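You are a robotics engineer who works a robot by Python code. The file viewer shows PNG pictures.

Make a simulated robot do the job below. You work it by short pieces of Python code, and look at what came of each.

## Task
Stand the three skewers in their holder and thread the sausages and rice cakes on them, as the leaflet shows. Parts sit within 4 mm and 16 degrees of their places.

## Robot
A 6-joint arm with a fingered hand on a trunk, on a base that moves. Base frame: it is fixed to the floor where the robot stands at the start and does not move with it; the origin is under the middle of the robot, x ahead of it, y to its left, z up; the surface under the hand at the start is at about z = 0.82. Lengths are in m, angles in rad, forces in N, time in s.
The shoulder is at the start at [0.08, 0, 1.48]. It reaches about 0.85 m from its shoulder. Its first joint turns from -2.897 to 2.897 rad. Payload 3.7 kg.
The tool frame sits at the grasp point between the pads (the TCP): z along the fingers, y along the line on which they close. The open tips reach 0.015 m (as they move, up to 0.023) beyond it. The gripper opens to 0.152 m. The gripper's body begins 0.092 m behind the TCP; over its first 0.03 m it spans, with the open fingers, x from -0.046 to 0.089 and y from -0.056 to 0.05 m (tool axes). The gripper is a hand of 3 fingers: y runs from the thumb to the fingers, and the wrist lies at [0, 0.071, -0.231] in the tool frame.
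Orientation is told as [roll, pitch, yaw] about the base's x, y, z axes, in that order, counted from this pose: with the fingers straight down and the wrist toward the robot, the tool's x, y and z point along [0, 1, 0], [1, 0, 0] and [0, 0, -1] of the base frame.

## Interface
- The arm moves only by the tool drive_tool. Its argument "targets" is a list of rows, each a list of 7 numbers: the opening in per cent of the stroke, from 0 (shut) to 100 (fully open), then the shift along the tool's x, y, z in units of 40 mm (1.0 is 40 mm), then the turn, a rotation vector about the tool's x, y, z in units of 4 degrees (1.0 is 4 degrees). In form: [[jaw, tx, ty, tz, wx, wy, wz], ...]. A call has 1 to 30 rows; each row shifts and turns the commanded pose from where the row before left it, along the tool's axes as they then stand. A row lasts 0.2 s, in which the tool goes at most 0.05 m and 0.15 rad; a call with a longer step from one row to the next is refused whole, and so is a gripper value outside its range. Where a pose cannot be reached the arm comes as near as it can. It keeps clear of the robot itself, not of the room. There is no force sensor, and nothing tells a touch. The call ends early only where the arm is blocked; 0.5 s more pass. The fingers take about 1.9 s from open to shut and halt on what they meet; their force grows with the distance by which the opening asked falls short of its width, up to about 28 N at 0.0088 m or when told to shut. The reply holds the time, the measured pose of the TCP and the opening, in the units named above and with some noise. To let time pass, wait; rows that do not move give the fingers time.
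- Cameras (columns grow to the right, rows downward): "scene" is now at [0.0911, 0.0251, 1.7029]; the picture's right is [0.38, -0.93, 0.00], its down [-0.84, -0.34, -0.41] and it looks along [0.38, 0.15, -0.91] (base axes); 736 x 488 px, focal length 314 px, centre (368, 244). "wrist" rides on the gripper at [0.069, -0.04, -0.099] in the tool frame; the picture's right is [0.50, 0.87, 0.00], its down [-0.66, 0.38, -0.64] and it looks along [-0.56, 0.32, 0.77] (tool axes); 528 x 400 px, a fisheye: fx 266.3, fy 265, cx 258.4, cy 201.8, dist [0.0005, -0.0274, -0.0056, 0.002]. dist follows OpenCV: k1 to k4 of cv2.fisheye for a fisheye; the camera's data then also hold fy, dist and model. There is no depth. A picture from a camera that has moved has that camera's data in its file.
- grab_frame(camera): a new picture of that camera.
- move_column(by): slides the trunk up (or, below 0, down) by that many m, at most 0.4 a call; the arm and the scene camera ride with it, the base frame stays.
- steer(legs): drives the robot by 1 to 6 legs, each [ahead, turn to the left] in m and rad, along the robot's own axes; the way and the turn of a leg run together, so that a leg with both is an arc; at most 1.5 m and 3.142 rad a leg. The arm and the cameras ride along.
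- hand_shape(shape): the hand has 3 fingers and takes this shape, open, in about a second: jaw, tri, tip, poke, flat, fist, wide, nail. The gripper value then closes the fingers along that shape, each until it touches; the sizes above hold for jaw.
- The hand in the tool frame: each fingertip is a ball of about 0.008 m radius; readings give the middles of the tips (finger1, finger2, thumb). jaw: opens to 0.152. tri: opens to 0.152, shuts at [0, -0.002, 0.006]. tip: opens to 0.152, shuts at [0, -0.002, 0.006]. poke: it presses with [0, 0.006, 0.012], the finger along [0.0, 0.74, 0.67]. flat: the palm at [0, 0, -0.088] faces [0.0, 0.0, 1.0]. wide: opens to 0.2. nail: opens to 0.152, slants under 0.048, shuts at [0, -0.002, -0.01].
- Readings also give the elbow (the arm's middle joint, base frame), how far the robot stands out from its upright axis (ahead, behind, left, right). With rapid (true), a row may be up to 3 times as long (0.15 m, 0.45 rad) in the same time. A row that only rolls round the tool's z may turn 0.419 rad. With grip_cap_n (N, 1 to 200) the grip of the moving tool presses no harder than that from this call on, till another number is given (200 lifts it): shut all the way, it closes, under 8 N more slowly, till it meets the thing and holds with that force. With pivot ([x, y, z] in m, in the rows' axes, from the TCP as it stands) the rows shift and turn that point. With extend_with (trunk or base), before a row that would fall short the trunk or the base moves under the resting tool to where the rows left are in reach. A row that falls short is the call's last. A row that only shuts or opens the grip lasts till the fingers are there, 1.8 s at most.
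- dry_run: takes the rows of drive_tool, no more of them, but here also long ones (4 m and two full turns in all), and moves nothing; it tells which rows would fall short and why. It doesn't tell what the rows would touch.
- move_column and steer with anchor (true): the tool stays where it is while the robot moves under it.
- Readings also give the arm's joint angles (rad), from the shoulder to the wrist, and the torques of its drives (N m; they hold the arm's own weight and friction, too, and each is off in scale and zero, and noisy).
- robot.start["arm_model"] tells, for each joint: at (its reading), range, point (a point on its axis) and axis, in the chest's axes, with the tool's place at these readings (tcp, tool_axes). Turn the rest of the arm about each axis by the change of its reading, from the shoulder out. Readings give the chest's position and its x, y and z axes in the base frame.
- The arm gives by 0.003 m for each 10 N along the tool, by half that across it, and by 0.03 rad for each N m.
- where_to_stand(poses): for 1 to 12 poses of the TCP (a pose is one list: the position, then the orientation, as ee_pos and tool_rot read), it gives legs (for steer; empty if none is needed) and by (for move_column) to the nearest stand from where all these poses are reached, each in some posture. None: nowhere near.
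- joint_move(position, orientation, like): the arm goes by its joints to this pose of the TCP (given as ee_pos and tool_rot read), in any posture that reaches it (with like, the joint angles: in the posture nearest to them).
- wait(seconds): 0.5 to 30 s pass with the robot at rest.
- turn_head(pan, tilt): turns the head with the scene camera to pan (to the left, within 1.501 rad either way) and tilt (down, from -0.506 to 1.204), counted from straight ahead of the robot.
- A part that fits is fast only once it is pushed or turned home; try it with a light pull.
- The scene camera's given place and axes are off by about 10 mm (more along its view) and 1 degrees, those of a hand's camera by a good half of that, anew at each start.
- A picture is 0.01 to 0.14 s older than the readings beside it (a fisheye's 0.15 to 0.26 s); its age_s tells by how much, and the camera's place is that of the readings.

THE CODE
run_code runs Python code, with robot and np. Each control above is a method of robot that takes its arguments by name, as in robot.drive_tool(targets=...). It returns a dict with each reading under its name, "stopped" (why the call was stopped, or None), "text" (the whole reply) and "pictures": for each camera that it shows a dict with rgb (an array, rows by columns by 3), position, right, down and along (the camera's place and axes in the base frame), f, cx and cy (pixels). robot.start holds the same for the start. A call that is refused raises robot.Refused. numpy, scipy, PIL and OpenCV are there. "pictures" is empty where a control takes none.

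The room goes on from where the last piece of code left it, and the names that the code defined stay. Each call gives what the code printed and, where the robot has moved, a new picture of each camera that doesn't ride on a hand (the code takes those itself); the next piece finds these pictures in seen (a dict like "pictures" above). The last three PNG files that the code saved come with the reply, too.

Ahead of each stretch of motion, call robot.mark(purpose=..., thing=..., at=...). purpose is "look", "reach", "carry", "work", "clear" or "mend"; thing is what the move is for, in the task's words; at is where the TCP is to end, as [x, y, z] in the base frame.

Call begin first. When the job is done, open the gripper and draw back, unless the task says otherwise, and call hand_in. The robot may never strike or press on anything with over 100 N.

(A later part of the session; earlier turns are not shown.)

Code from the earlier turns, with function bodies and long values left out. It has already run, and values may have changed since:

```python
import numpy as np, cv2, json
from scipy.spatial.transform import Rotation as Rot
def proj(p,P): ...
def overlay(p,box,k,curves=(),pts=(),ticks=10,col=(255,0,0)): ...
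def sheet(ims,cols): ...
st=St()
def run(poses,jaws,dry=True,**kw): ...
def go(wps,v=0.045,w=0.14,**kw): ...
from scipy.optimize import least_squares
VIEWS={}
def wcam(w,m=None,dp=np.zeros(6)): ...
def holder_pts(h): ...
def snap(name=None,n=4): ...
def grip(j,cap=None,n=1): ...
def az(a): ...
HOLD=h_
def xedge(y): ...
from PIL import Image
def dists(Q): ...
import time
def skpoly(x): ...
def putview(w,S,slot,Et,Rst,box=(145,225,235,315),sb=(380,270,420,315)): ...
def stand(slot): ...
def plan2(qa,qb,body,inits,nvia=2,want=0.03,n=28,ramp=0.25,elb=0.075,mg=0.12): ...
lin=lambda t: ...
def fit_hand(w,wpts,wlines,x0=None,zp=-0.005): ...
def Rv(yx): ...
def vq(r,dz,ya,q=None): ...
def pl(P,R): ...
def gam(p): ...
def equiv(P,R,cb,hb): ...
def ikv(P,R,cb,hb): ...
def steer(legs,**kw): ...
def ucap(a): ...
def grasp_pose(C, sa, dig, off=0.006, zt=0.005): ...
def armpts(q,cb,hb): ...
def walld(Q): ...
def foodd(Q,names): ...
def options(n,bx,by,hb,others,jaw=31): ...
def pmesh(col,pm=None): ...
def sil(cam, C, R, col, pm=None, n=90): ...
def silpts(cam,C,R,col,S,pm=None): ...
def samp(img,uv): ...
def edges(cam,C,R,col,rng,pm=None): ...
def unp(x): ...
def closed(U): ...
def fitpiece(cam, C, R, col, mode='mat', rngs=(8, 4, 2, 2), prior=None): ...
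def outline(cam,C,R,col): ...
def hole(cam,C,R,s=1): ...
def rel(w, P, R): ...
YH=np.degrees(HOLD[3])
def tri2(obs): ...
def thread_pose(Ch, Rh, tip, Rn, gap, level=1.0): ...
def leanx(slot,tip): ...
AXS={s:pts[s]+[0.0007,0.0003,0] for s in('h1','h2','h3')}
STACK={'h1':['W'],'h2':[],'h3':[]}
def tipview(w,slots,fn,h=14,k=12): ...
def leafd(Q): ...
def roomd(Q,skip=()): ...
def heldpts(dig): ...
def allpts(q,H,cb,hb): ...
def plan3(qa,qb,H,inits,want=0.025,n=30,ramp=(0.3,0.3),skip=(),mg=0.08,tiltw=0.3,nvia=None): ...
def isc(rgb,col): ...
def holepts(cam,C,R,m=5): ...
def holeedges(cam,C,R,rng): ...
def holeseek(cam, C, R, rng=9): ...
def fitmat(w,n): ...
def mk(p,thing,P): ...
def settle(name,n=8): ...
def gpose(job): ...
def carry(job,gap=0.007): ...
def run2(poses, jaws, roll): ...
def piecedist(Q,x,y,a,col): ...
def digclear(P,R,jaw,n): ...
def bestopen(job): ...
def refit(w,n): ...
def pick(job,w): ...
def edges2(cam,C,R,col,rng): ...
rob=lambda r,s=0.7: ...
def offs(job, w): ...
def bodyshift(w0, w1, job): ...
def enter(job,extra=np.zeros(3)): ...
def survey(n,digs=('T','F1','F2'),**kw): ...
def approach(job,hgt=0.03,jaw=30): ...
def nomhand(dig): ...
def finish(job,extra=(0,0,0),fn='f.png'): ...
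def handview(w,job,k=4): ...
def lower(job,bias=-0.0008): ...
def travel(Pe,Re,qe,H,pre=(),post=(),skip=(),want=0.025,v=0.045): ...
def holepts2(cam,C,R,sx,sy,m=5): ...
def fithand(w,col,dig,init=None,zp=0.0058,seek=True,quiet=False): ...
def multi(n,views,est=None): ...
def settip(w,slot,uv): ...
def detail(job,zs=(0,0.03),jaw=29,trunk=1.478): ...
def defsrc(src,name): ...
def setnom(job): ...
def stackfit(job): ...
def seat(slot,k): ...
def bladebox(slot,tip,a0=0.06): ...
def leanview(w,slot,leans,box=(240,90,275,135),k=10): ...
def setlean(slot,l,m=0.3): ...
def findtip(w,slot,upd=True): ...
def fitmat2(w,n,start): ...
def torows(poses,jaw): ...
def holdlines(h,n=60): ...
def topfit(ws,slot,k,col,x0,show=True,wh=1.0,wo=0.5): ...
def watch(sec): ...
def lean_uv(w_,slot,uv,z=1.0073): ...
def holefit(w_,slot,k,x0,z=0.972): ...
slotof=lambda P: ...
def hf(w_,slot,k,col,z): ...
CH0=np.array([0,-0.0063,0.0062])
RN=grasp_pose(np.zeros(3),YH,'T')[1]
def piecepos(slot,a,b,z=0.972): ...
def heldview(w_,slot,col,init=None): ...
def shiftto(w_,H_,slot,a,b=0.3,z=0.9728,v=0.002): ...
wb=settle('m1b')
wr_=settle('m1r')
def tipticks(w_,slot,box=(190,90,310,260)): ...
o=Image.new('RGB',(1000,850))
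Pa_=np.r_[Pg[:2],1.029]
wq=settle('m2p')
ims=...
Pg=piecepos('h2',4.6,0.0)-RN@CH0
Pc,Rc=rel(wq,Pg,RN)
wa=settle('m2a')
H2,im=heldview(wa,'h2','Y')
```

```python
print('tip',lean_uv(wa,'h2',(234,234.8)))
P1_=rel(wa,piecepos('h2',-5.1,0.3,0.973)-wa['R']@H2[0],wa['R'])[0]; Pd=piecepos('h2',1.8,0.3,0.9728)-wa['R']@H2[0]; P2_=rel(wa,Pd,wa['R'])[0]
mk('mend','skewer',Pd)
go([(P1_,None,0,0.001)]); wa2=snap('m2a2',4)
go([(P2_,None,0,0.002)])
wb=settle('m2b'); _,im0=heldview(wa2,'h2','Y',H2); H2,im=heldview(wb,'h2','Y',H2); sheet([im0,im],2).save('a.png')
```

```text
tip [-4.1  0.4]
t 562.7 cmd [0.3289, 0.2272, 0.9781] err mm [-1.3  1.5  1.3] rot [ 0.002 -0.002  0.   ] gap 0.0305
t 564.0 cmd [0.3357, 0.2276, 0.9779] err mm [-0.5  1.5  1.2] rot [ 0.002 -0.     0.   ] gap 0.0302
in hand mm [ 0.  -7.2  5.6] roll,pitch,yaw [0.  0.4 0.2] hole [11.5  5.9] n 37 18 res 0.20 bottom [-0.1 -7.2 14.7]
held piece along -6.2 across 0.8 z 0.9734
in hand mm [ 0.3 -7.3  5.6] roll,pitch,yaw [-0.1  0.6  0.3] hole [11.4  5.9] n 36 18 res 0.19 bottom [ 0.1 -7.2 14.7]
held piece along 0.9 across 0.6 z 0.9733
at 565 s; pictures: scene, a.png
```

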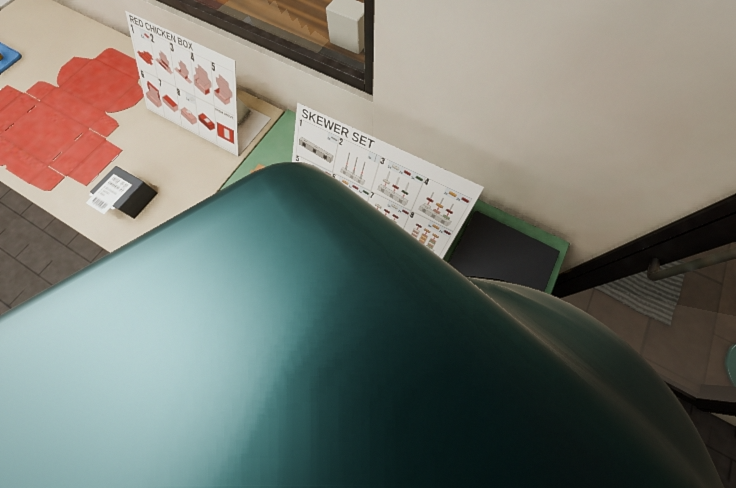

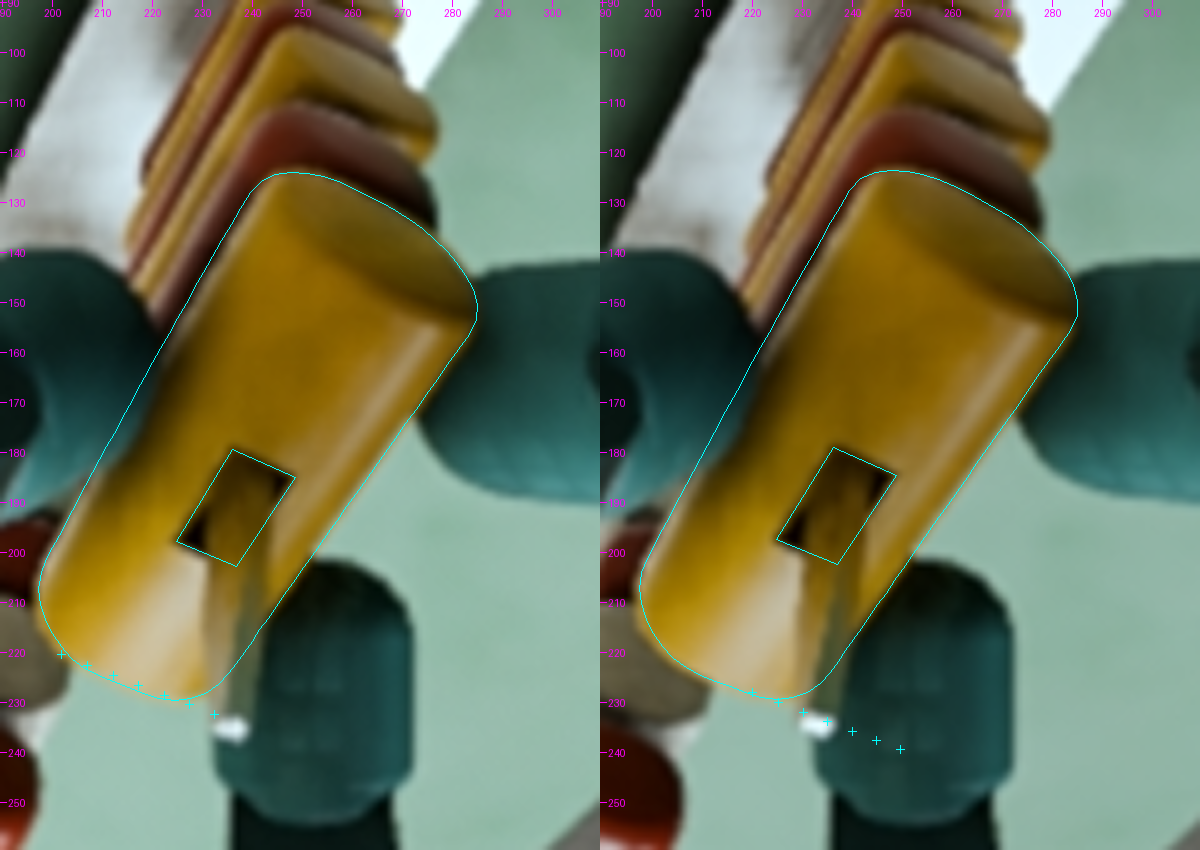

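```python
shiftto(wb,H2,'h2',2.0,0.4,0.9728,v=0.001)
mk('clear','skewer',[st.P[0],st.P[1],1.03]); grip(30)
wr_=settle('m2r'); ims=[holefit(wr_,s,5,[a,0.0005,0])[1] for s,a in (('h2',0.002),('h1',0.002),('h3',-0.004))]
o=Image.new('RGB',(1400,850)); o.paste(tipticks(wr_,'h2'),(0,0)); o.paste(sheet(ims,2),(600,0)); o.save('a.png')
```

```text
t 565.5 cmd [0.3368, 0.2275, 0.9774] err mm [-1.1  0.6  1.7] rot [ 0.002 -0.002  0.   ] gap 0.0305
grip t 566.7 gap 0.0453 tips [[0.0261, 0.0147, 0.0058], [-0.0264, 0.0152, 0.006], [0.0006, -0.0318, 0.0056]] None
h2 top piece along 2.4 across 0.8 twist -0.9
h1 top piece along 2.9 across 1.0 twist 1.8
h3 top piece along -4.2 across 0.3 twist -0.6
at 567 s; pictures: scene, a.png
```

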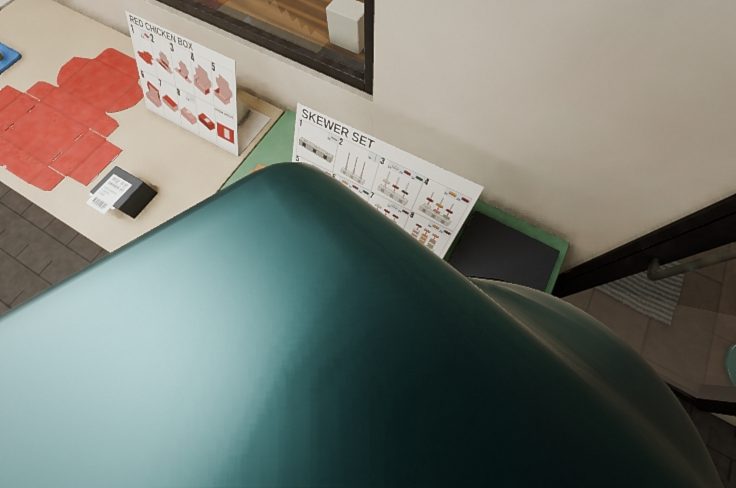

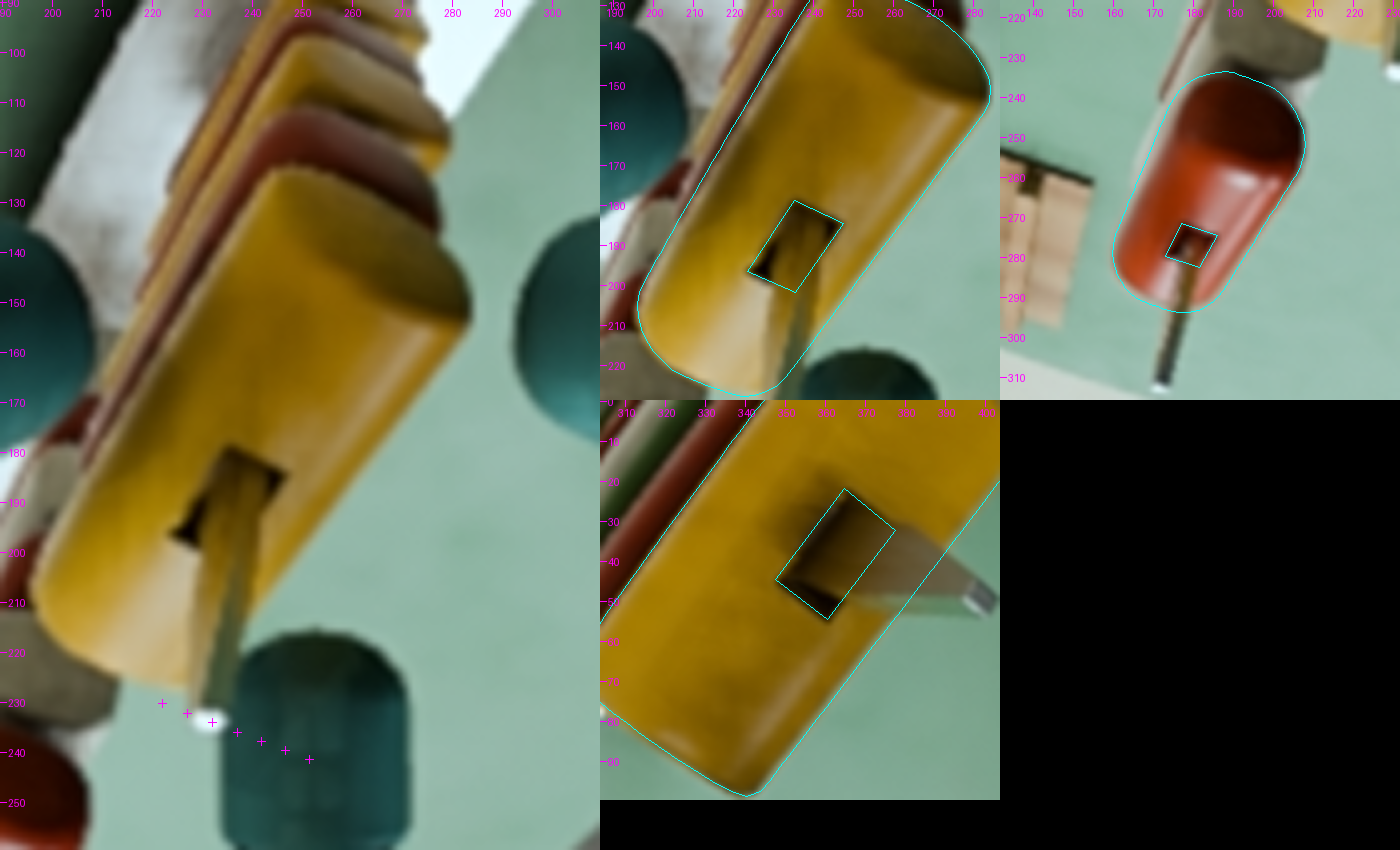

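```python
setlean('h2',2.3); setlean('h3',-4.6)
Pg=piecepos('h3',-4.0,0.2)-RN@CH0; Pa_=np.r_[Pg[:2],1.027]; Pc,Rc=rel(wr_,Pa_,RN)
mk('mend','skewer',Pg)
go([(st.P+[0,0,0.008],None,30,0.008),(np.r_[st.P[:2],1.02],Rc,30,0.025),((st.P+Pc)/2*[1,1,0]+[0,0,1.033],Rc,30,0.035),(Pc,Rc,30,0.025)])
wq=settle('m3p')
fits=[holefit(wq,s,5,[a,0.0005,0]) for s,a in (('h2',0.002),('h3',-0.004))]; findtip(wq,'h3')
wc=wcam(wq); sheet([f[1] for f in fits]+[overlay(wq,(210,10,310,110),4,[proj(wc,l) for l in holdlines(HOLD)],col=(255,0,255))],3).save('a.png')
```

```text
t 569.0 cmd [0.337, 0.147, 1.0258] err mm [-0.7  0.7  1.3] rot [ 0.004 -0.002 -0.002] gap 0.0458
h2 top piece along 3.0 across 1.1 twist 0.3
h3 top piece along -3.5 across 0.5 twist -0.5
h3 tip lean mm [-3.7  0.7] was [-4.6  0. ] score 73.2 [240.  165.9]
at 569 s; pictures: scene, a.png
```

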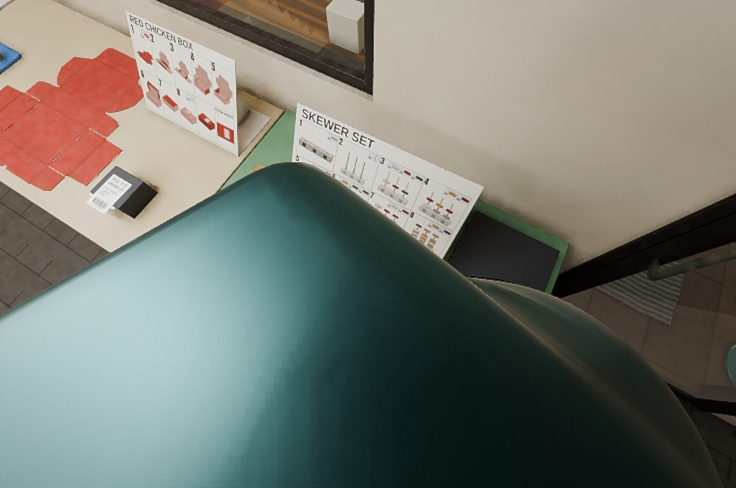

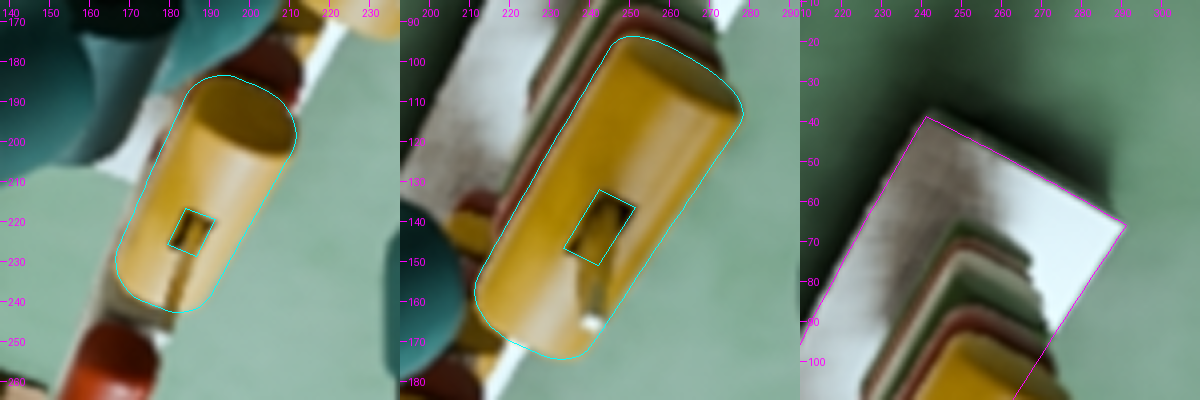

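```python
Pg=piecepos('h3',-4.0,0.4)-RN@CH0; Pc,Rc=rel(wq,Pg,RN)
mk('mend','skewer',Pg)
go([(Pc+[0,0,0.022],Rc,30,0.02),(Pc+[0,0,0.005],Rc,30,0.012),(Pc,Rc,30,0.006)])
grip(0,4,n=2)
wa0=snap('m3g',4); H3,im0=heldview(wa0,'h3','Y')
P1_=rel(wa0,piecepos('h3',-5.2,0.3,0.973)-wa0['R']@H3[0],wa0['R'])[0]; Pd=piecepos('h3',1.8,0.3,0.9728)-wa0['R']@H3[0]; P2_=rel(wa0,Pd,wa0['R'])[0]
print((P1_-st.P)*1000,(P2_-st.P)*1000); assert np.linalg.norm(P1_-st.P)<0.004
mk('mend','skewer',Pd)
go([(P1_,None,0,0.001)]); wa2=snap('m3a',4)
go([(P2_,None,0,0.002)])
wb=settle('m3b'); _,im1=heldview(wa2,'h3','Y',H3); H3,im=heldview(wb,'h3','Y',H3); sheet([im0,im1,im],3).save('a.png')
```

```text
t 570.5 cmd [0.3368, 0.1472, 0.9773] err mm [0.2 1.9 0.4] rot [ 0.001  0.001 -0.004] gap 0.0458
grip t 572.0 gap 0.0285 tips [[0.0137, 0.0079, 0.0062], [-0.0174, 0.0104, 0.0052], [-0.0002, -0.0268, 0.0059]] None
in hand mm [ 0.6 -8.4  5.7] roll,pitch,yaw [0.4 0.1 1.8] hole [11.2  6. ] n 34 17 res 0.19 bottom [ 0.6 -8.4 14.8]
held piece along -1.7 across 0.1 z 0.9721
[-3.509 -0.041  0.857] [3.477 0.402 0.657]
t 573.3 cmd [0.3333, 0.1472, 0.9782] err mm [-0.1  2.4  2.1] rot [ 0.001 -0.001 -0.004] gap 0.0279
t 574.6 cmd [0.3403, 0.1476, 0.978] err mm [-0.4  0.3  0.9] rot [ 0.001  0.001 -0.004] gap 0.0276
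in hand mm [ 0.2 -8.7  5.7] roll,pitch,yaw [-0.3 -0.2  0.2] hole [11.2  5.9] n 35 17 res 0.20 bottom [ 0.2 -8.7 14.8]
held piece along -4.7 across 0.7 z 0.9737
in hand mm [ 0.1 -8.7  5.7] roll,pitch,yaw [-0.3 -0.2  0.5] hole [11.2  5.9] n 35 18 res 0.22 bottom [ 0.1 -8.7 14.8]
held piece along 2.2 across 0.2 z 0.9730
at 575 s; pictures: scene, a.png
```

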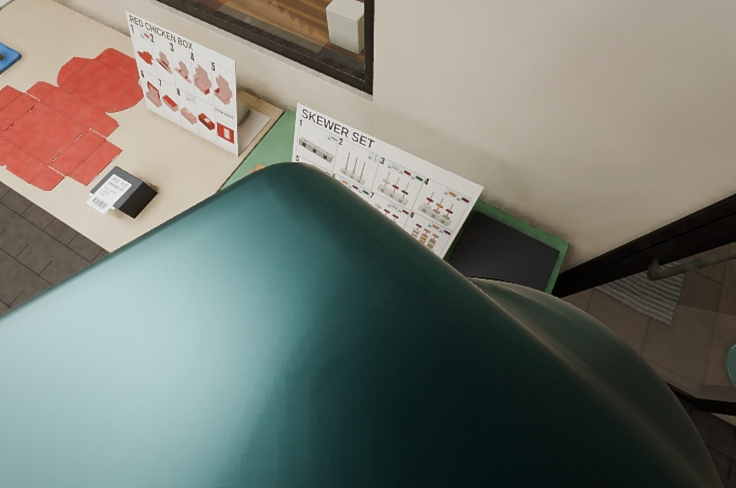

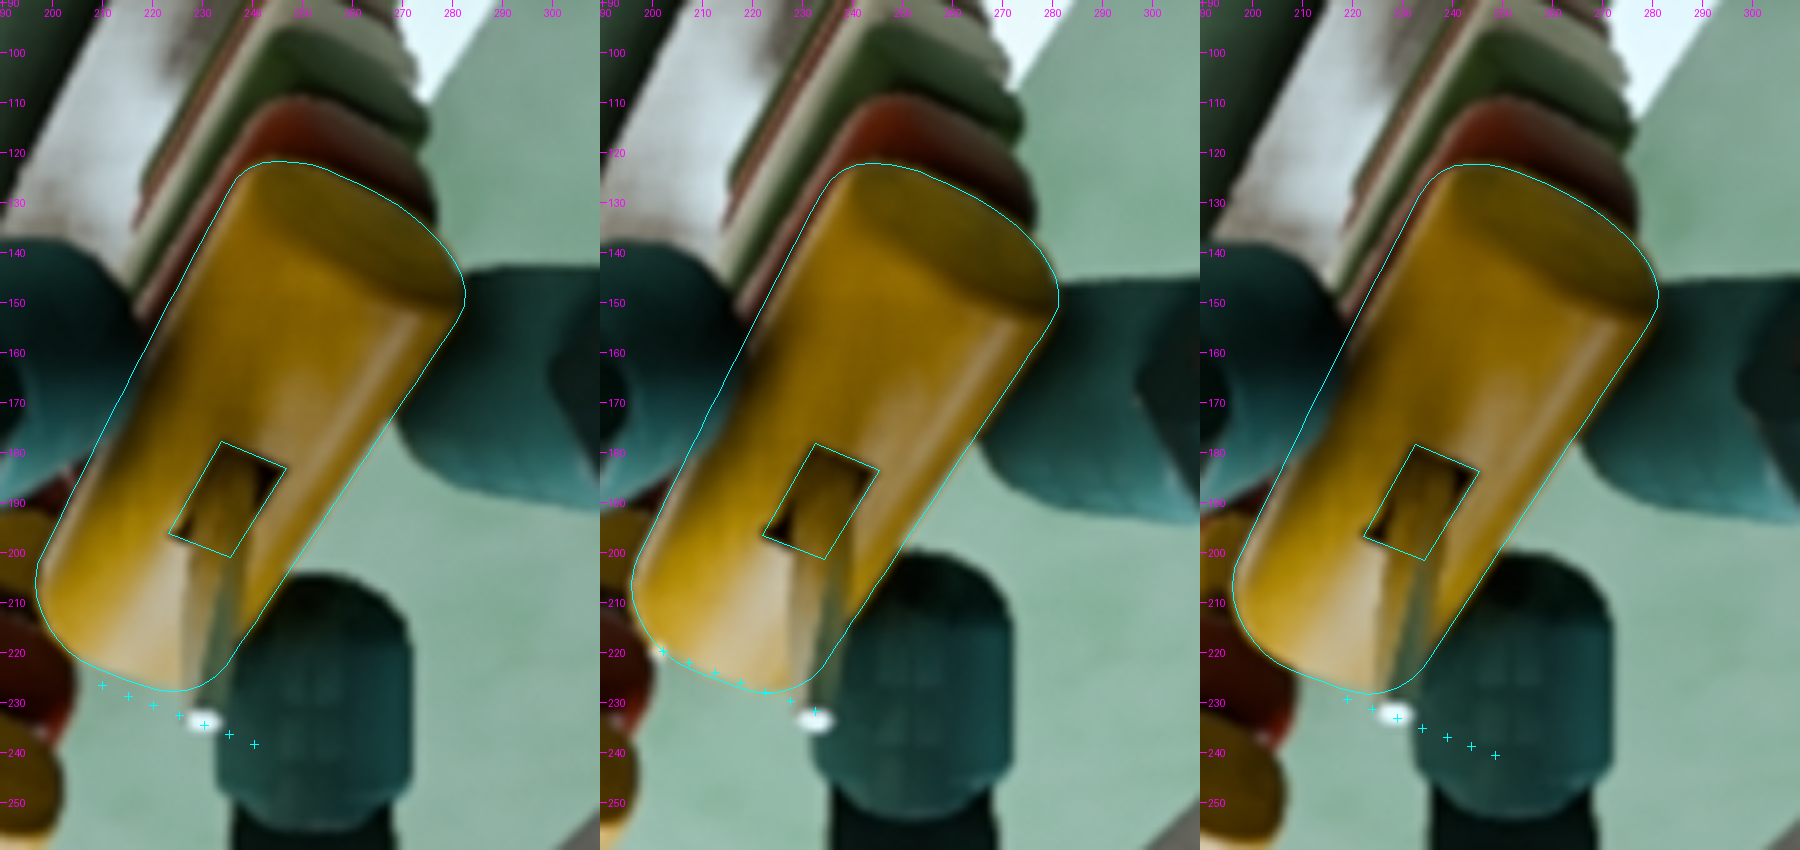

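```python
mk('clear','skewer',[st.P[0],st.P[1],1.03]); grip(30)
wr_=settle('m3r'); ims=[holefit(wr_,s,5,[a,0.0005,0])[1] for s,a in (('h3',0.002),('h2',0.0025),('h1',0.0025))]
o=Image.new('RGB',(1400,850)); o.paste(tipticks(wr_,'h3'),(0,0)); o.paste(sheet(ims,2),(600,0)); o.save('a.png')
```

```text
grip t 576.4 gap 0.0461 tips [[0.0259, 0.0151, 0.006], [-0.0253, 0.014, 0.0066], [0.0, -0.0317, 0.006]] None
h3 top piece along 2.7 across -0.2 twist 2.3
h2 top piece along 4.0 across 0.8 twist 0.3
h1 top piece along 4.7 across 0.1 twist -2.5
at 577 s; pictures: scene, a.png
```

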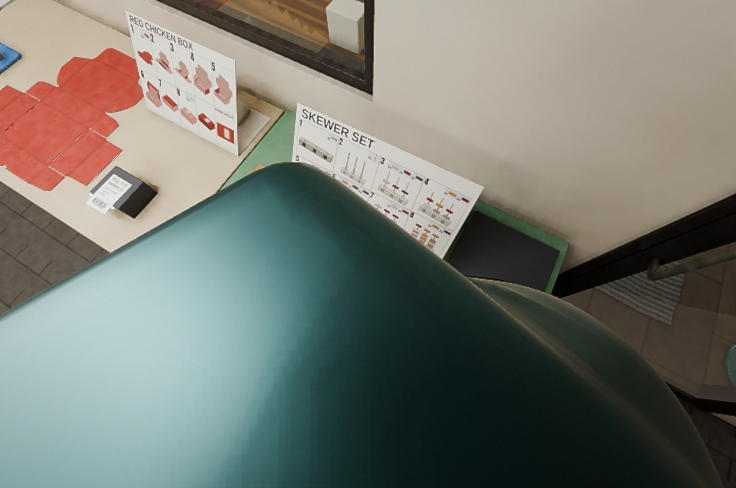

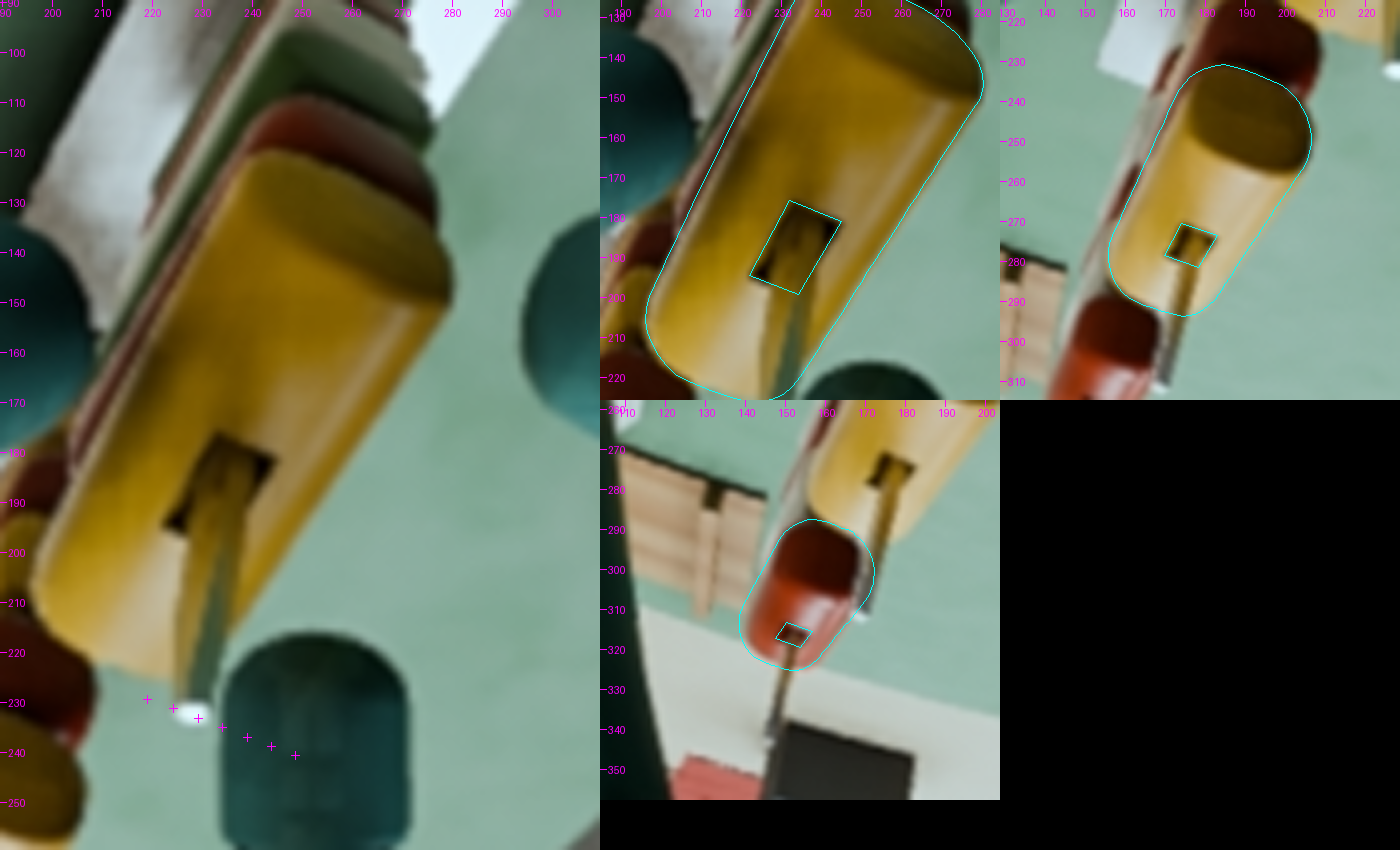

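```python
def holdfit(w_,show=False):
    G=255*(w_['rgb']/255.)**0.7; p=holder_pts(HOLD); dp=np.zeros(6)
    X=[];Tn=[]
    for a,b,n in (('hFL','hFR',120),('hBL','hBR',120),('hFL','hBL',28),('hFR','hBR',28)):
        t=np.linspace(0.01,0.99,n)[:,None]; X.append(p[a]*(1-t)+p[b]*t); Tn.append(np.tile((p[b]-p[a])/np.linalg.norm(p[b]-p[a]),(n,1)))
    X=np.vstack(X); Tn=np.vstack(Tn)
    for rng in (3,2,2):
        c_=wcam(w_,dp=dp); U=proj(c_,X); T=proj(c_,X+Tn*1e-3)-U; N=np.c_[T[:,1],-T[:,0]]; N/=np.linalg.norm(N,axis=1)[:,None]
        Uc=proj(c_,X+(np.r_[HOLD[:3]]-X-Tn*np.sum((np.r_[HOLD[:3]]-X)*Tn,1)[:,None])*0.05); N*=np.sign(np.sum(N*(U-Uc),1))[:,None]
        ss=np.arange(-rng-2,rng+2.01,0.25); V=samp(G,U[:,None]+N[:,None]*ss[None,:,None]); inn=V[:,:3].mean(1); out=V[:,-3:].mean(1)
        grey=(inn.max(1)-inn.min(1)<32)&(inn.mean(1)>70); green=(out[:,1]>out[:,0]+2)&(out[:,1]>=out[:,2]-2)&(inn[:,0]-out[:,0]>30)
        r=V[:,:,0]; mid=(inn[:,0]+out[:,0])/2; off=np.array([np.interp(-m,-np.minimum.accumulate(rr),ss) for rr,m in zip(r,mid)])
        ok=grey&green&(U[:,0]>8)&(U[:,0]<520)&(U[:,1]>8)&(U[:,1]<392)&(abs(off)<rng)
        Uo=U+N*off[:,None]
        f=lambda x:np.r_[(np.sum((proj(wcam(w_,dp=x[:6]),X)-Uo)*N,1)+x[6])[ok]*0.6,x[:3]/0.0007,x[3:6]/0.004,x[6]/0.6]
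        s=least_squares(f,np.r_[dp,0],loss='soft_l1',x_scale=0.001); dp=s.x[:6]
    w2_=dict(w_); w2_['P']=w_['P']+dp[:3]; w2_['R']=Rot.from_rotvec(dp[3:]).as_matrix()@w_['R']
    print('  n',[int(ok[a:b].sum()) for a,b in ((0,120),(120,240),(240,268),(268,296))],'dp mm',(dp[:3]*1e3).round(1),'mrad',(dp[3:]*1e3).round(1),'grow %.2f'%s.x[6])
    return w2_
import contextlib,io
def report(nm,w_=None):
    w_=w_ or VIEWS[nm]; print(nm); wk=holdfit(w_); out=[]
    for s in AXS:
        u,v=np.ravel(proj(wcam(wk),piecepos(s,2,0,0.981)))
        if not(12<u<516 and 10<v<390): continue
        with contextlib.redirect_stdout(io.StringIO()):
            b=hf(wk,s,5,STACK[s][5],0.972); x,_=holefit(wk,s,5,[b[1],b[2],0]); x0,_=holefit(w_,s,5,[b[1],b[2],0])
        out.append('%s %.1f (raw %.1f, hole %.1f) across %.1f'%(s,x[0]*1e3,x0[0]*1e3,b[1]*1e3,x[1]*1e3))
    print('    ',' | '.join(out)); return wk
for nm in ('xY3','xR1','m1r','m2p','m2a','m2a2','m2b','m2r','m3p','m3g','m3a','m3b','m3r'): report(nm)
```

```text
xY3
  n [35, 60, 3, 28] dp mm [-0.5  0.2  0. ] mrad [1.1 2.4 1.7] grow 0.32
     h1 4.9 (raw 5.8, hole 5.0) across -0.5 | h2 5.0 (raw 5.7, hole 5.0) across 0.7 | h3 -3.3 (raw -2.7, hole -3.5) across 0.5
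xR1
  n [24, 58, 9, 0] dp mm [-0.7 -0.   0. ] mrad [-0.1  3.9 -0.6] grow 0.24
     h1 4.2 (raw 5.1, hole 4.5) across 0.8 | h2 5.5 (raw 6.5, hole 6.0) across 0.8
m1r
  n [20, 58, 10, 0] dp mm [-0.5  0.2  0.1] mrad [ 1.   1.6 -1.1] grow 0.12
     h1 1.5 (raw 2.0, hole 1.5) across 0.6 | h2 5.0 (raw 5.6, hole 5.5) across 0.5
m2p
  n [22, 83, 0, 0] dp mm [-0.1 -0.  -0. ] mrad [-0.   0.5  0.6] grow 0.39
     h1 1.5 (raw 1.7, hole 3.0) across 0.5 | h2 4.8 (raw 5.0, hole 5.0) across -0.1 | h3 -3.8 (raw -3.7, hole -4.5) across -0.1
m2a
  n [19, 67, 0, 0] dp mm [-0.5 -0.   0. ] mrad [-0.1  1.8  0.8] grow 0.27
     h1 1.9 (raw 2.4, hole 3.0) across 1.2 | h2 -4.0 (raw -3.6, hole -4.5) across 0.8 | h3 -3.8 (raw -3.4, hole -4.0) across 0.3
m2a2
  n [18, 68, 0, 0] dp mm [ 0.2  0.  -0.1] mrad [ 0.1 -0.9  0.9] grow 0.28
     h1 1.6 (raw 1.5, hole 2.5) across 1.8 | h2 -6.4 (raw -6.6, hole -7.0) across 1.4 | h3 -4.2 (raw -4.5, hole -4.5) across 0.4
m2b
  n [19, 67, 0, 0] dp mm [-0.4 -0.  -0. ] mrad [-0.1  1.6  0.8] grow 0.31
     h1 2.5 (raw 3.0, hole 3.5) across 1.0 | h2 0.2 (raw 0.6, hole 0.0) across 1.1 | h3 -4.2 (raw -3.8, hole -4.5) across 0.1
m2r
  n [19, 66, 5, 0] dp mm [-0.2  0.1  0. ] mrad [0.8 0.8 0.7] grow 0.26
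     h1 2.6 (raw 2.9, hole 3.5) across 1.3 | h2 2.1 (raw 2.4, hole 1.5) across 0.9 | h3 -4.3 (raw -4.2, hole -4.5) across 0.4
m3p
  n [25, 59, 5, 28] dp mm [-0.4  0.   0.1] mrad [0.5 2.  0.3] grow 0.31
     h1 2.8 (raw 3.4, hole 2.0) across 1.3 | h2 2.5 (raw 3.0, hole 3.0) across 1.2 | h3 -4.0 (raw -3.5, hole -4.5) across 0.5
m3g
  n [17, 71, 9, 28] dp mm [-0.5 -0.2  0.1] mrad [1.3 1.6 0. ] grow 0.11
     h1 3.0 (raw 3.6, hole 2.5) across 0.6 | h2 2.6 (raw 3.2, hole 3.5) across 0.6 | h3 -2.4 (raw -1.8, hole -2.5) across 0.0
m3a
  n [15, 70, 9, 28] dp mm [-0.3 -0.5 -0. ] mrad [-0.1  1.1 -0.8] grow 0.26
     h1 3.4 (raw 3.6, hole 3.0) across 2.2 | h2 2.8 (raw 3.1, hole 3.0) across 1.9 | h3 -5.5 (raw -5.2, hole -5.5) across 1.4
m3b
  n [18, 70, 9, 28] dp mm [-0.8 -0.1  0.1] mrad [ 1.6  2.2 -0.4] grow 0.23
     h1 3.8 (raw 4.6, hole 4.0) across 1.2 | h2 3.0 (raw 3.9, hole 3.5) across 1.1 | h3 1.0 (raw 1.9, hole 1.0) across 0.9
m3r
  n [18, 75, 9, 28] dp mm [-0.8 -0.1  0.1] mrad [ 1.5  2.2 -1.1] grow 0.21
     h1 4.4 (raw 5.1, hole 5.5) across 1.0 | h2 3.2 (raw 4.0, hole 4.0) across 1.1 | h3 1.8 (raw 2.7, hole 1.5) across -0.2
at 577 s; pictures: none, as the robot has not moved
```

```python
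st.last=robot.wait(seconds=4); wz=snap('m3z',8); wk=report('m3z')
ims=[]
for nm in ('m3g','m3b','m3r','m3z'):
    w_=holdfit(VIEWS[nm]); wc=wcam(w_)
    pts_=[np.ravel(proj(wc,piecepos(s,l,0.6,1.0073))) for s in ('h1','h2') for l in (0,2,4,6)]
    ims.append(overlay(w_,(135,285,185,355),9,[],pts=pts_,ticks=10,col=(255,0,255)))
sheet(ims,4).save('a.png')
```

```text
m3z
  n [18, 75, 9, 28] dp mm [-0.8 -0.1  0.1] mrad [ 1.5  2.2 -1.2] grow 0.21
     h1 4.4 (raw 5.3, hole 5.5) across 0.8 | h2 3.2 (raw 4.0, hole 4.0) across 1.1 | h3 1.8 (raw 2.7, hole 1.5) across -0.2
  n [17, 71, 9, 28] dp mm [-0.5 -0.2  0.1] mrad [1.3 1.6 0. ] grow 0.11
  n [18, 70, 9, 28] dp mm [-0.8 -0.1  0.1] mrad [ 1.6  2.2 -0.4] grow 0.23
  n [18, 75, 9, 28] dp mm [-0.8 -0.1  0.1] mrad [ 1.5  2.2 -1.1] grow 0.21
  n [18, 75, 9, 28] dp mm [-0.8 -0.1  0.1] mrad [ 1.5  2.2 -1.2] grow 0.21
at 581 s; pictures: scene, a.png
```

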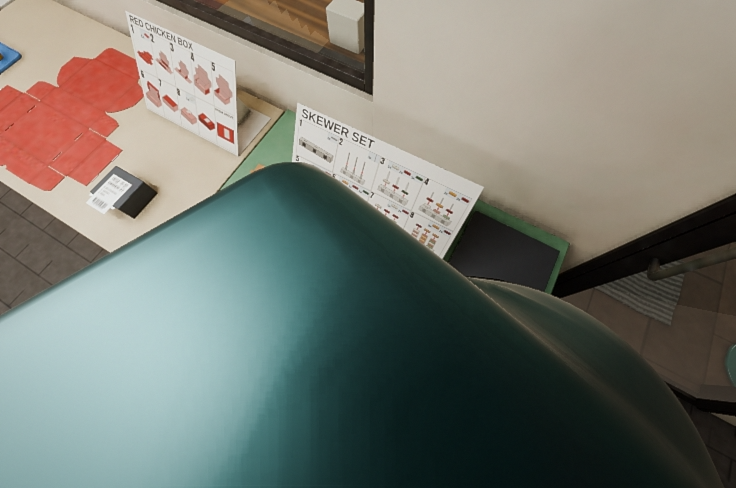

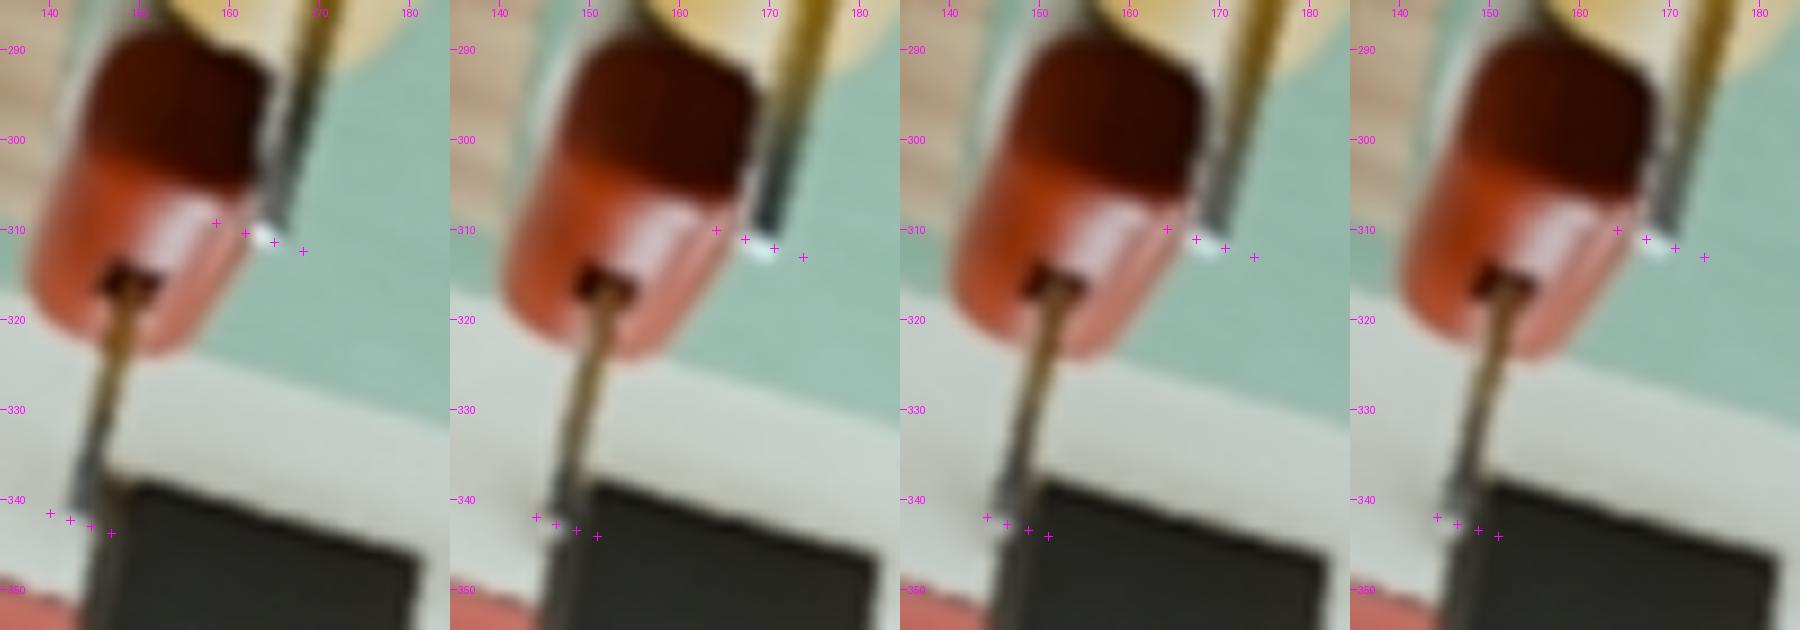

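```python
def hop(w_,slot,a,b,nm):
    Pg=piecepos(slot,a,b)-RN@CH0; Pc,Rc=rel(w_,np.r_[Pg[:2],1.027],RN); mk('mend','skewer',Pg)
    go([(st.P+[0,0,0.008],None,30,0.008),(np.r_[st.P[:2],1.02],Rc,30,0.025),((st.P+Pc)/2*[1,1,0]+[0,0,1.033],Rc,30,0.035),(Pc,Rc,30,0.025)])
    settle(nm); return report(nm)
def quickfix(wk,slot,a,b,nm,far=-5.8,near=1.3):
    col=STACK[slot][5]; Pg=piecepos(slot,a,b)-RN@CH0; Pc,Rc=rel(wk,Pg,RN); bias=wk['P']-VIEWS[nm+'p']['P']; mk('mend','skewer',Pg)
    go([(Pc+[0,0,0.022],Rc,30,0.02),(Pc+[0,0,0.005],Rc,30,0.012),(Pc,Rc,30,0.006)])
    grip(0,4,n=1)
    wg=snap(nm+'g',2); Ch_,Rh2=fithand(wg,col,'T',init=nomhand('T')); wk2=holdfit(wg)
    now=wk2['P']+wk2['R']@Ch_; A=piecepos(slot,far,0.3,now[2]+0.0008)-now; B=piecepos(slot,near,0.3,now[2]+0.0004)-now
    print('held at %.1f'%((now-AXS[slot])@az(YH)*1e3),(A*1e3).round(1),(B*1e3).round(1)); assert np.linalg.norm(A)<0.013 and np.linalg.norm(B)<0.005
    P0=st.P.copy(); R_=st.R; e=az(YH)*0.0003
    ps=[P0+A*0.3,P0+A*0.65,P0+A+e,P0+A,P0+A+(B-A)*0.35,P0+A+(B-A)*0.72,P0+B-e,P0+B,P0+B]
    mk('mend','skewer',P0+B); run([(p_,R_) for p_ in ps],[0]*8+[30],dry=False)
    settle(nm+'r'); return report(nm+'r')
wk=hop(wz,'h2',3.4,0.7,'n2p')
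```

```text
t 582.7 cmd [0.3388, 0.2281, 1.0263] err mm [-0.6  0.4  2.2] rot [-0.003  0.001 -0.001] gap 0.0461
n2p
  n [23, 81, 2, 0] dp mm [-0.2  0.   0. ] mrad [0.1 1.2 0.7] grow 0.32
     h1 4.0 (raw 4.3, hole 5.0) across 0.4 | h2 3.1 (raw 3.4, hole 2.5) across 0.7 | h3 1.7 (raw 1.9, hole 1.5) across 0.1
at 583 s; pictures: scene
```

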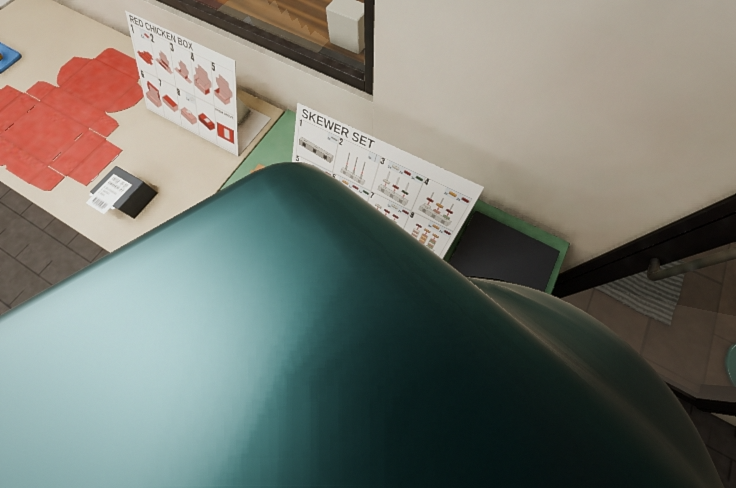

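```python
t0=time.time(); fithand(VIEWS['m3g'],'Y','T',init=nomhand('T')); t1=time.time(); holdfit(VIEWS['m3g']); print('compute s',t1-t0,time.time()-t1)
assert time.time()-t0<1.0
wk=quickfix(wk,'h2',3.1,0.5,'n2')
tipticks(wk,'h2').save('a.png')
```

```text
in hand mm [ 0.6 -8.4  5.7] roll,pitch,yaw [0.4 0.1 1.8] hole [11.2  6. ] n 34 17 res 0.19 bottom [ 0.6 -8.4 14.8]
  n [17, 71, 9, 28] dp mm [-0.5 -0.2  0.1] mrad [1.3 1.6 0. ] grow 0.11
compute s 0.29819750785827637 0.07357907295227051
t 584.5 cmd [0.3387, 0.2284, 0.9767] err mm [ 0.8 -0.2  1.9] rot [-0.     0.003 -0.003] gap 0.0461
grip t 585.8 gap 0.028 tips [[0.0159, 0.0093, 0.0071], [-0.0181, 0.0113, 0.0061], [0.0005, -0.0259, 0.0071]] None
in hand mm [ 0.3 -7.5  5.7] roll,pitch,yaw [-0.4  0.   0.5] hole [11.2  5.8] n 34 18 res 0.17 bottom [ 0.3 -7.5 14.8]
  n [19, 66, 0, 0] dp mm [-0.5 -0.   0. ] mrad [-0.1  1.6  0.7] grow 0.26
held at 4.3 [-10.   -0.9   0.8] [-3.  -0.4  0.4]
t 588.5 cmd [0.3357, 0.2279, 0.9771] err mm [-0.8  0.9  1.9] rot [-0.     0.003 -0.003] gap 0.047
n2r
  n [19, 67, 3, 0] dp mm [-0.4  0.2  0.1] mrad [1.3 1.4 0.6] grow 0.24
     h1 4.1 (raw 4.6, hole 5.0) across 0.9 | h2 2.5 (raw 2.9, hole 2.0) across 0.5 | h3 1.8 (raw 2.1, hole 2.0) across -0.2
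at 589 s; pictures: scene, a.png
```

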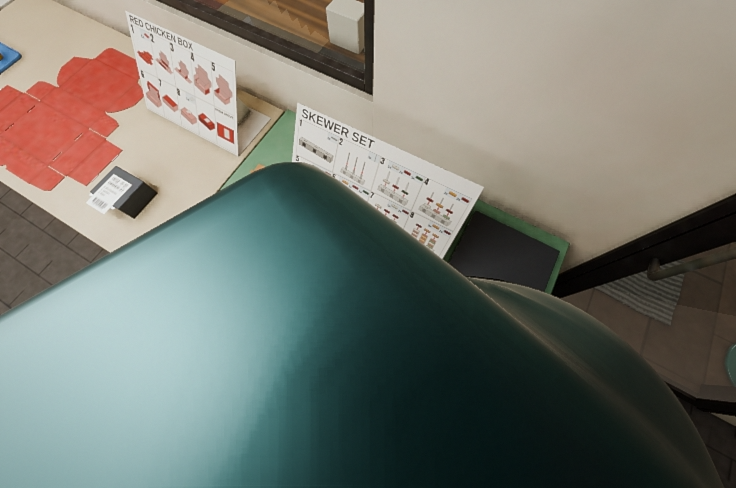

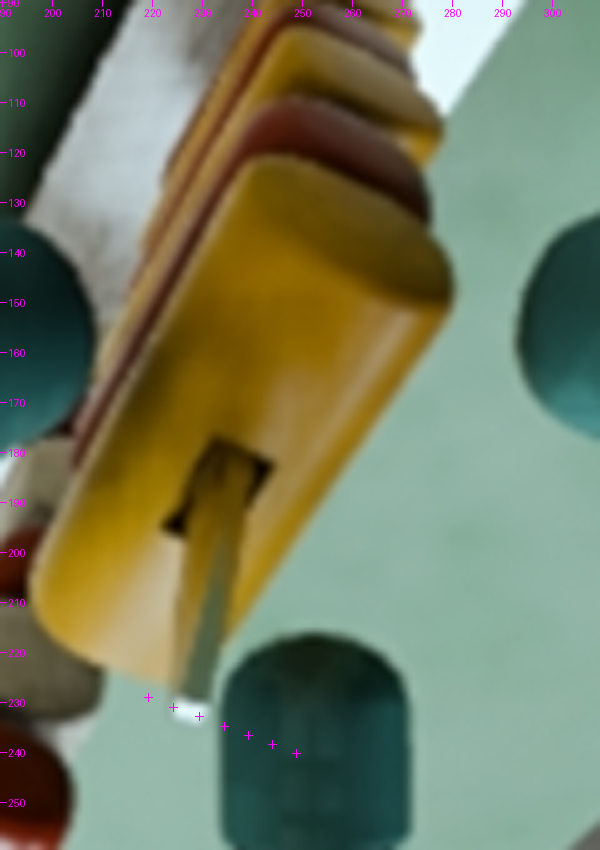

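```python
wk=hop(VIEWS['n2r'],'h1',4.0,0.6,'n1p')
wk=quickfix(wk,'h1',3.7,0.5,'n1',far=-6.0,near=1.3)
tipticks(wk,'h1').save('a.png')
```

```text
t 590.7 cmd [0.3345, 0.3081, 1.0257] err mm [-0.9  1.1  2.9] rot [-0.001 -0.001 -0.002] gap 0.0462
n1p
  n [22, 60, 10, 0] dp mm [-0.2  0.  -0. ] mrad [ 0.1  1.1 -0.7] grow 0.24
     h1 4.1 (raw 4.4, hole 4.5) across 0.9 | h2 2.3 (raw 2.6, hole 1.5) across 1.4
t 592.3 cmd [0.3349, 0.3077, 0.9764] err mm [1.5 0.3 1.6] rot [ 0.002 -0.001 -0.002] gap 0.0462
grip t 593.6 gap 0.0292 tips [[0.0178, 0.0097, 0.0044], [-0.0195, 0.0112, 0.0058], [-0.0002, -0.0238, 0.0071]] None
in hand mm [ 0.5 -6.1  5.8] roll,pitch,yaw [ 0.2 -0.   2.2] hole [11.3  5.9] n 25 18 res 0.37 bottom [ 0.5 -6.1 14.9]
  n [19, 59, 10, 0] dp mm [-1.1  0.2  0.1] mrad [ 1.   2.7 -0.8] grow 0.20
held at 4.2 [-10.2  -0.6   0.8] [-2.9 -0.2  0.4]
t 596.5 cmd [0.332, 0.3076, 0.9768] err mm [-0.6  1.3  0.1] rot [ 0.002 -0.001 -0.002] gap 0.0461
n1r
  n [19, 58, 11, 0] dp mm [-0.2  0.1 -0. ] mrad [ 0.3  0.6 -1.1] grow 0.23
     h1 0.8 (raw 0.9, hole 0.5) across 0.2 | h2 3.2 (raw 3.4, hole 3.5) across 1.1
at 597 s; pictures: scene, a.png
```

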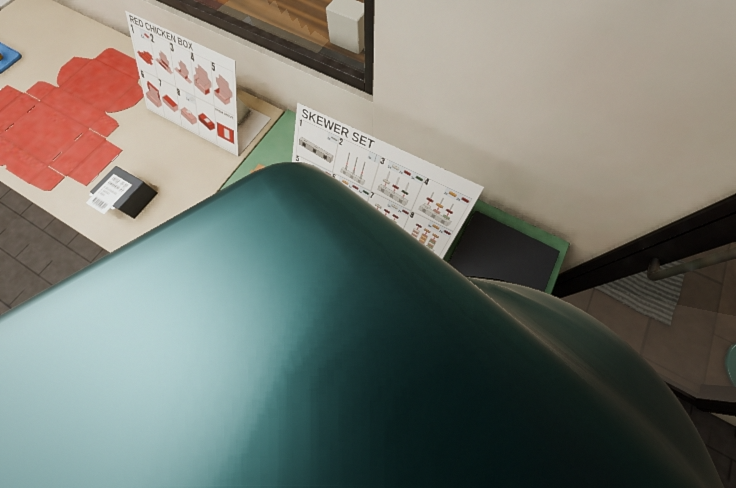

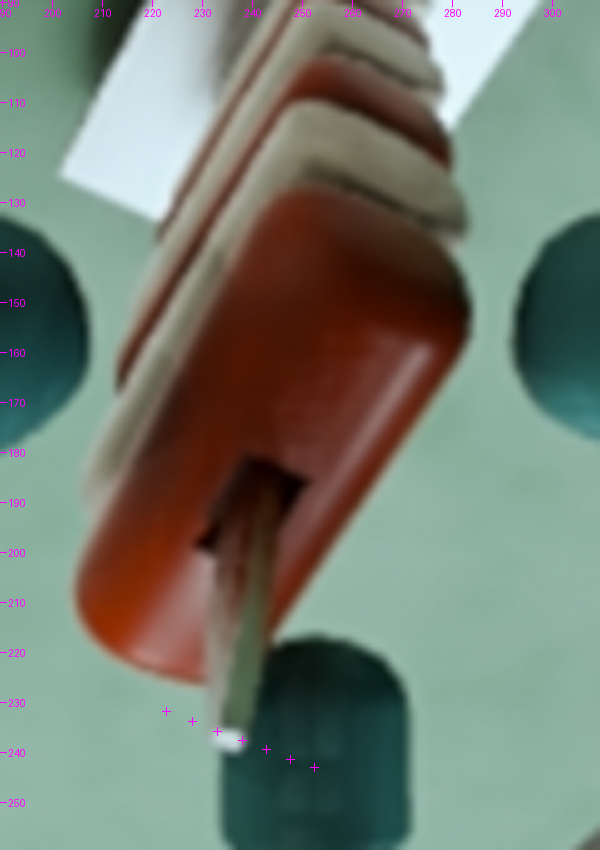

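```python
setlean('h1',1.0); setlean('h2',3.0); setlean('h3',2.0)
Pe=np.array([0.325,0.232,1.085]); mk('clear','skewer',Pe)
go([(st.P+[0,0,0.008],None,30,0.008),(np.r_[st.P[:2],1.025],RN,30,0.025),(np.array([0.33,0.285,1.062]),RN,42,0.035),(Pe,RN,55,0.03)])
wf=settle('fin'); wk=report('fin')
wc=wcam(wk); cur=[]
for s in AXS: cur+= [outline(wc,*(piecepos(s,0,0),seat(s,5)[1]),STACK[s][5])]
overlay(wf,(170,0,350,240),5,cur,ticks=10,col=(0,255,255)).save('a.png')
Image.fromarray(wf['rgb']).resize((1056,800),Image.LANCZOS).save('b.png')
```

```text
t 598.8 cmd [0.325, 0.232, 1.085] err mm [ 0.5  1.  -0.2] rot [ 0.001 -0.003  0.   ] gap 0.0822
fin
  n [114, 96, 12, 0] dp mm [-0.   0.1  0. ] mrad [0.9 0.4 0.4] grow 0.24
     h1 0.9 (raw 1.0, hole 2.0) across 0.5 | h2 3.1 (raw 3.2, hole 3.5) across 1.6
at 599 s; pictures: scene, a.png, b.png
```

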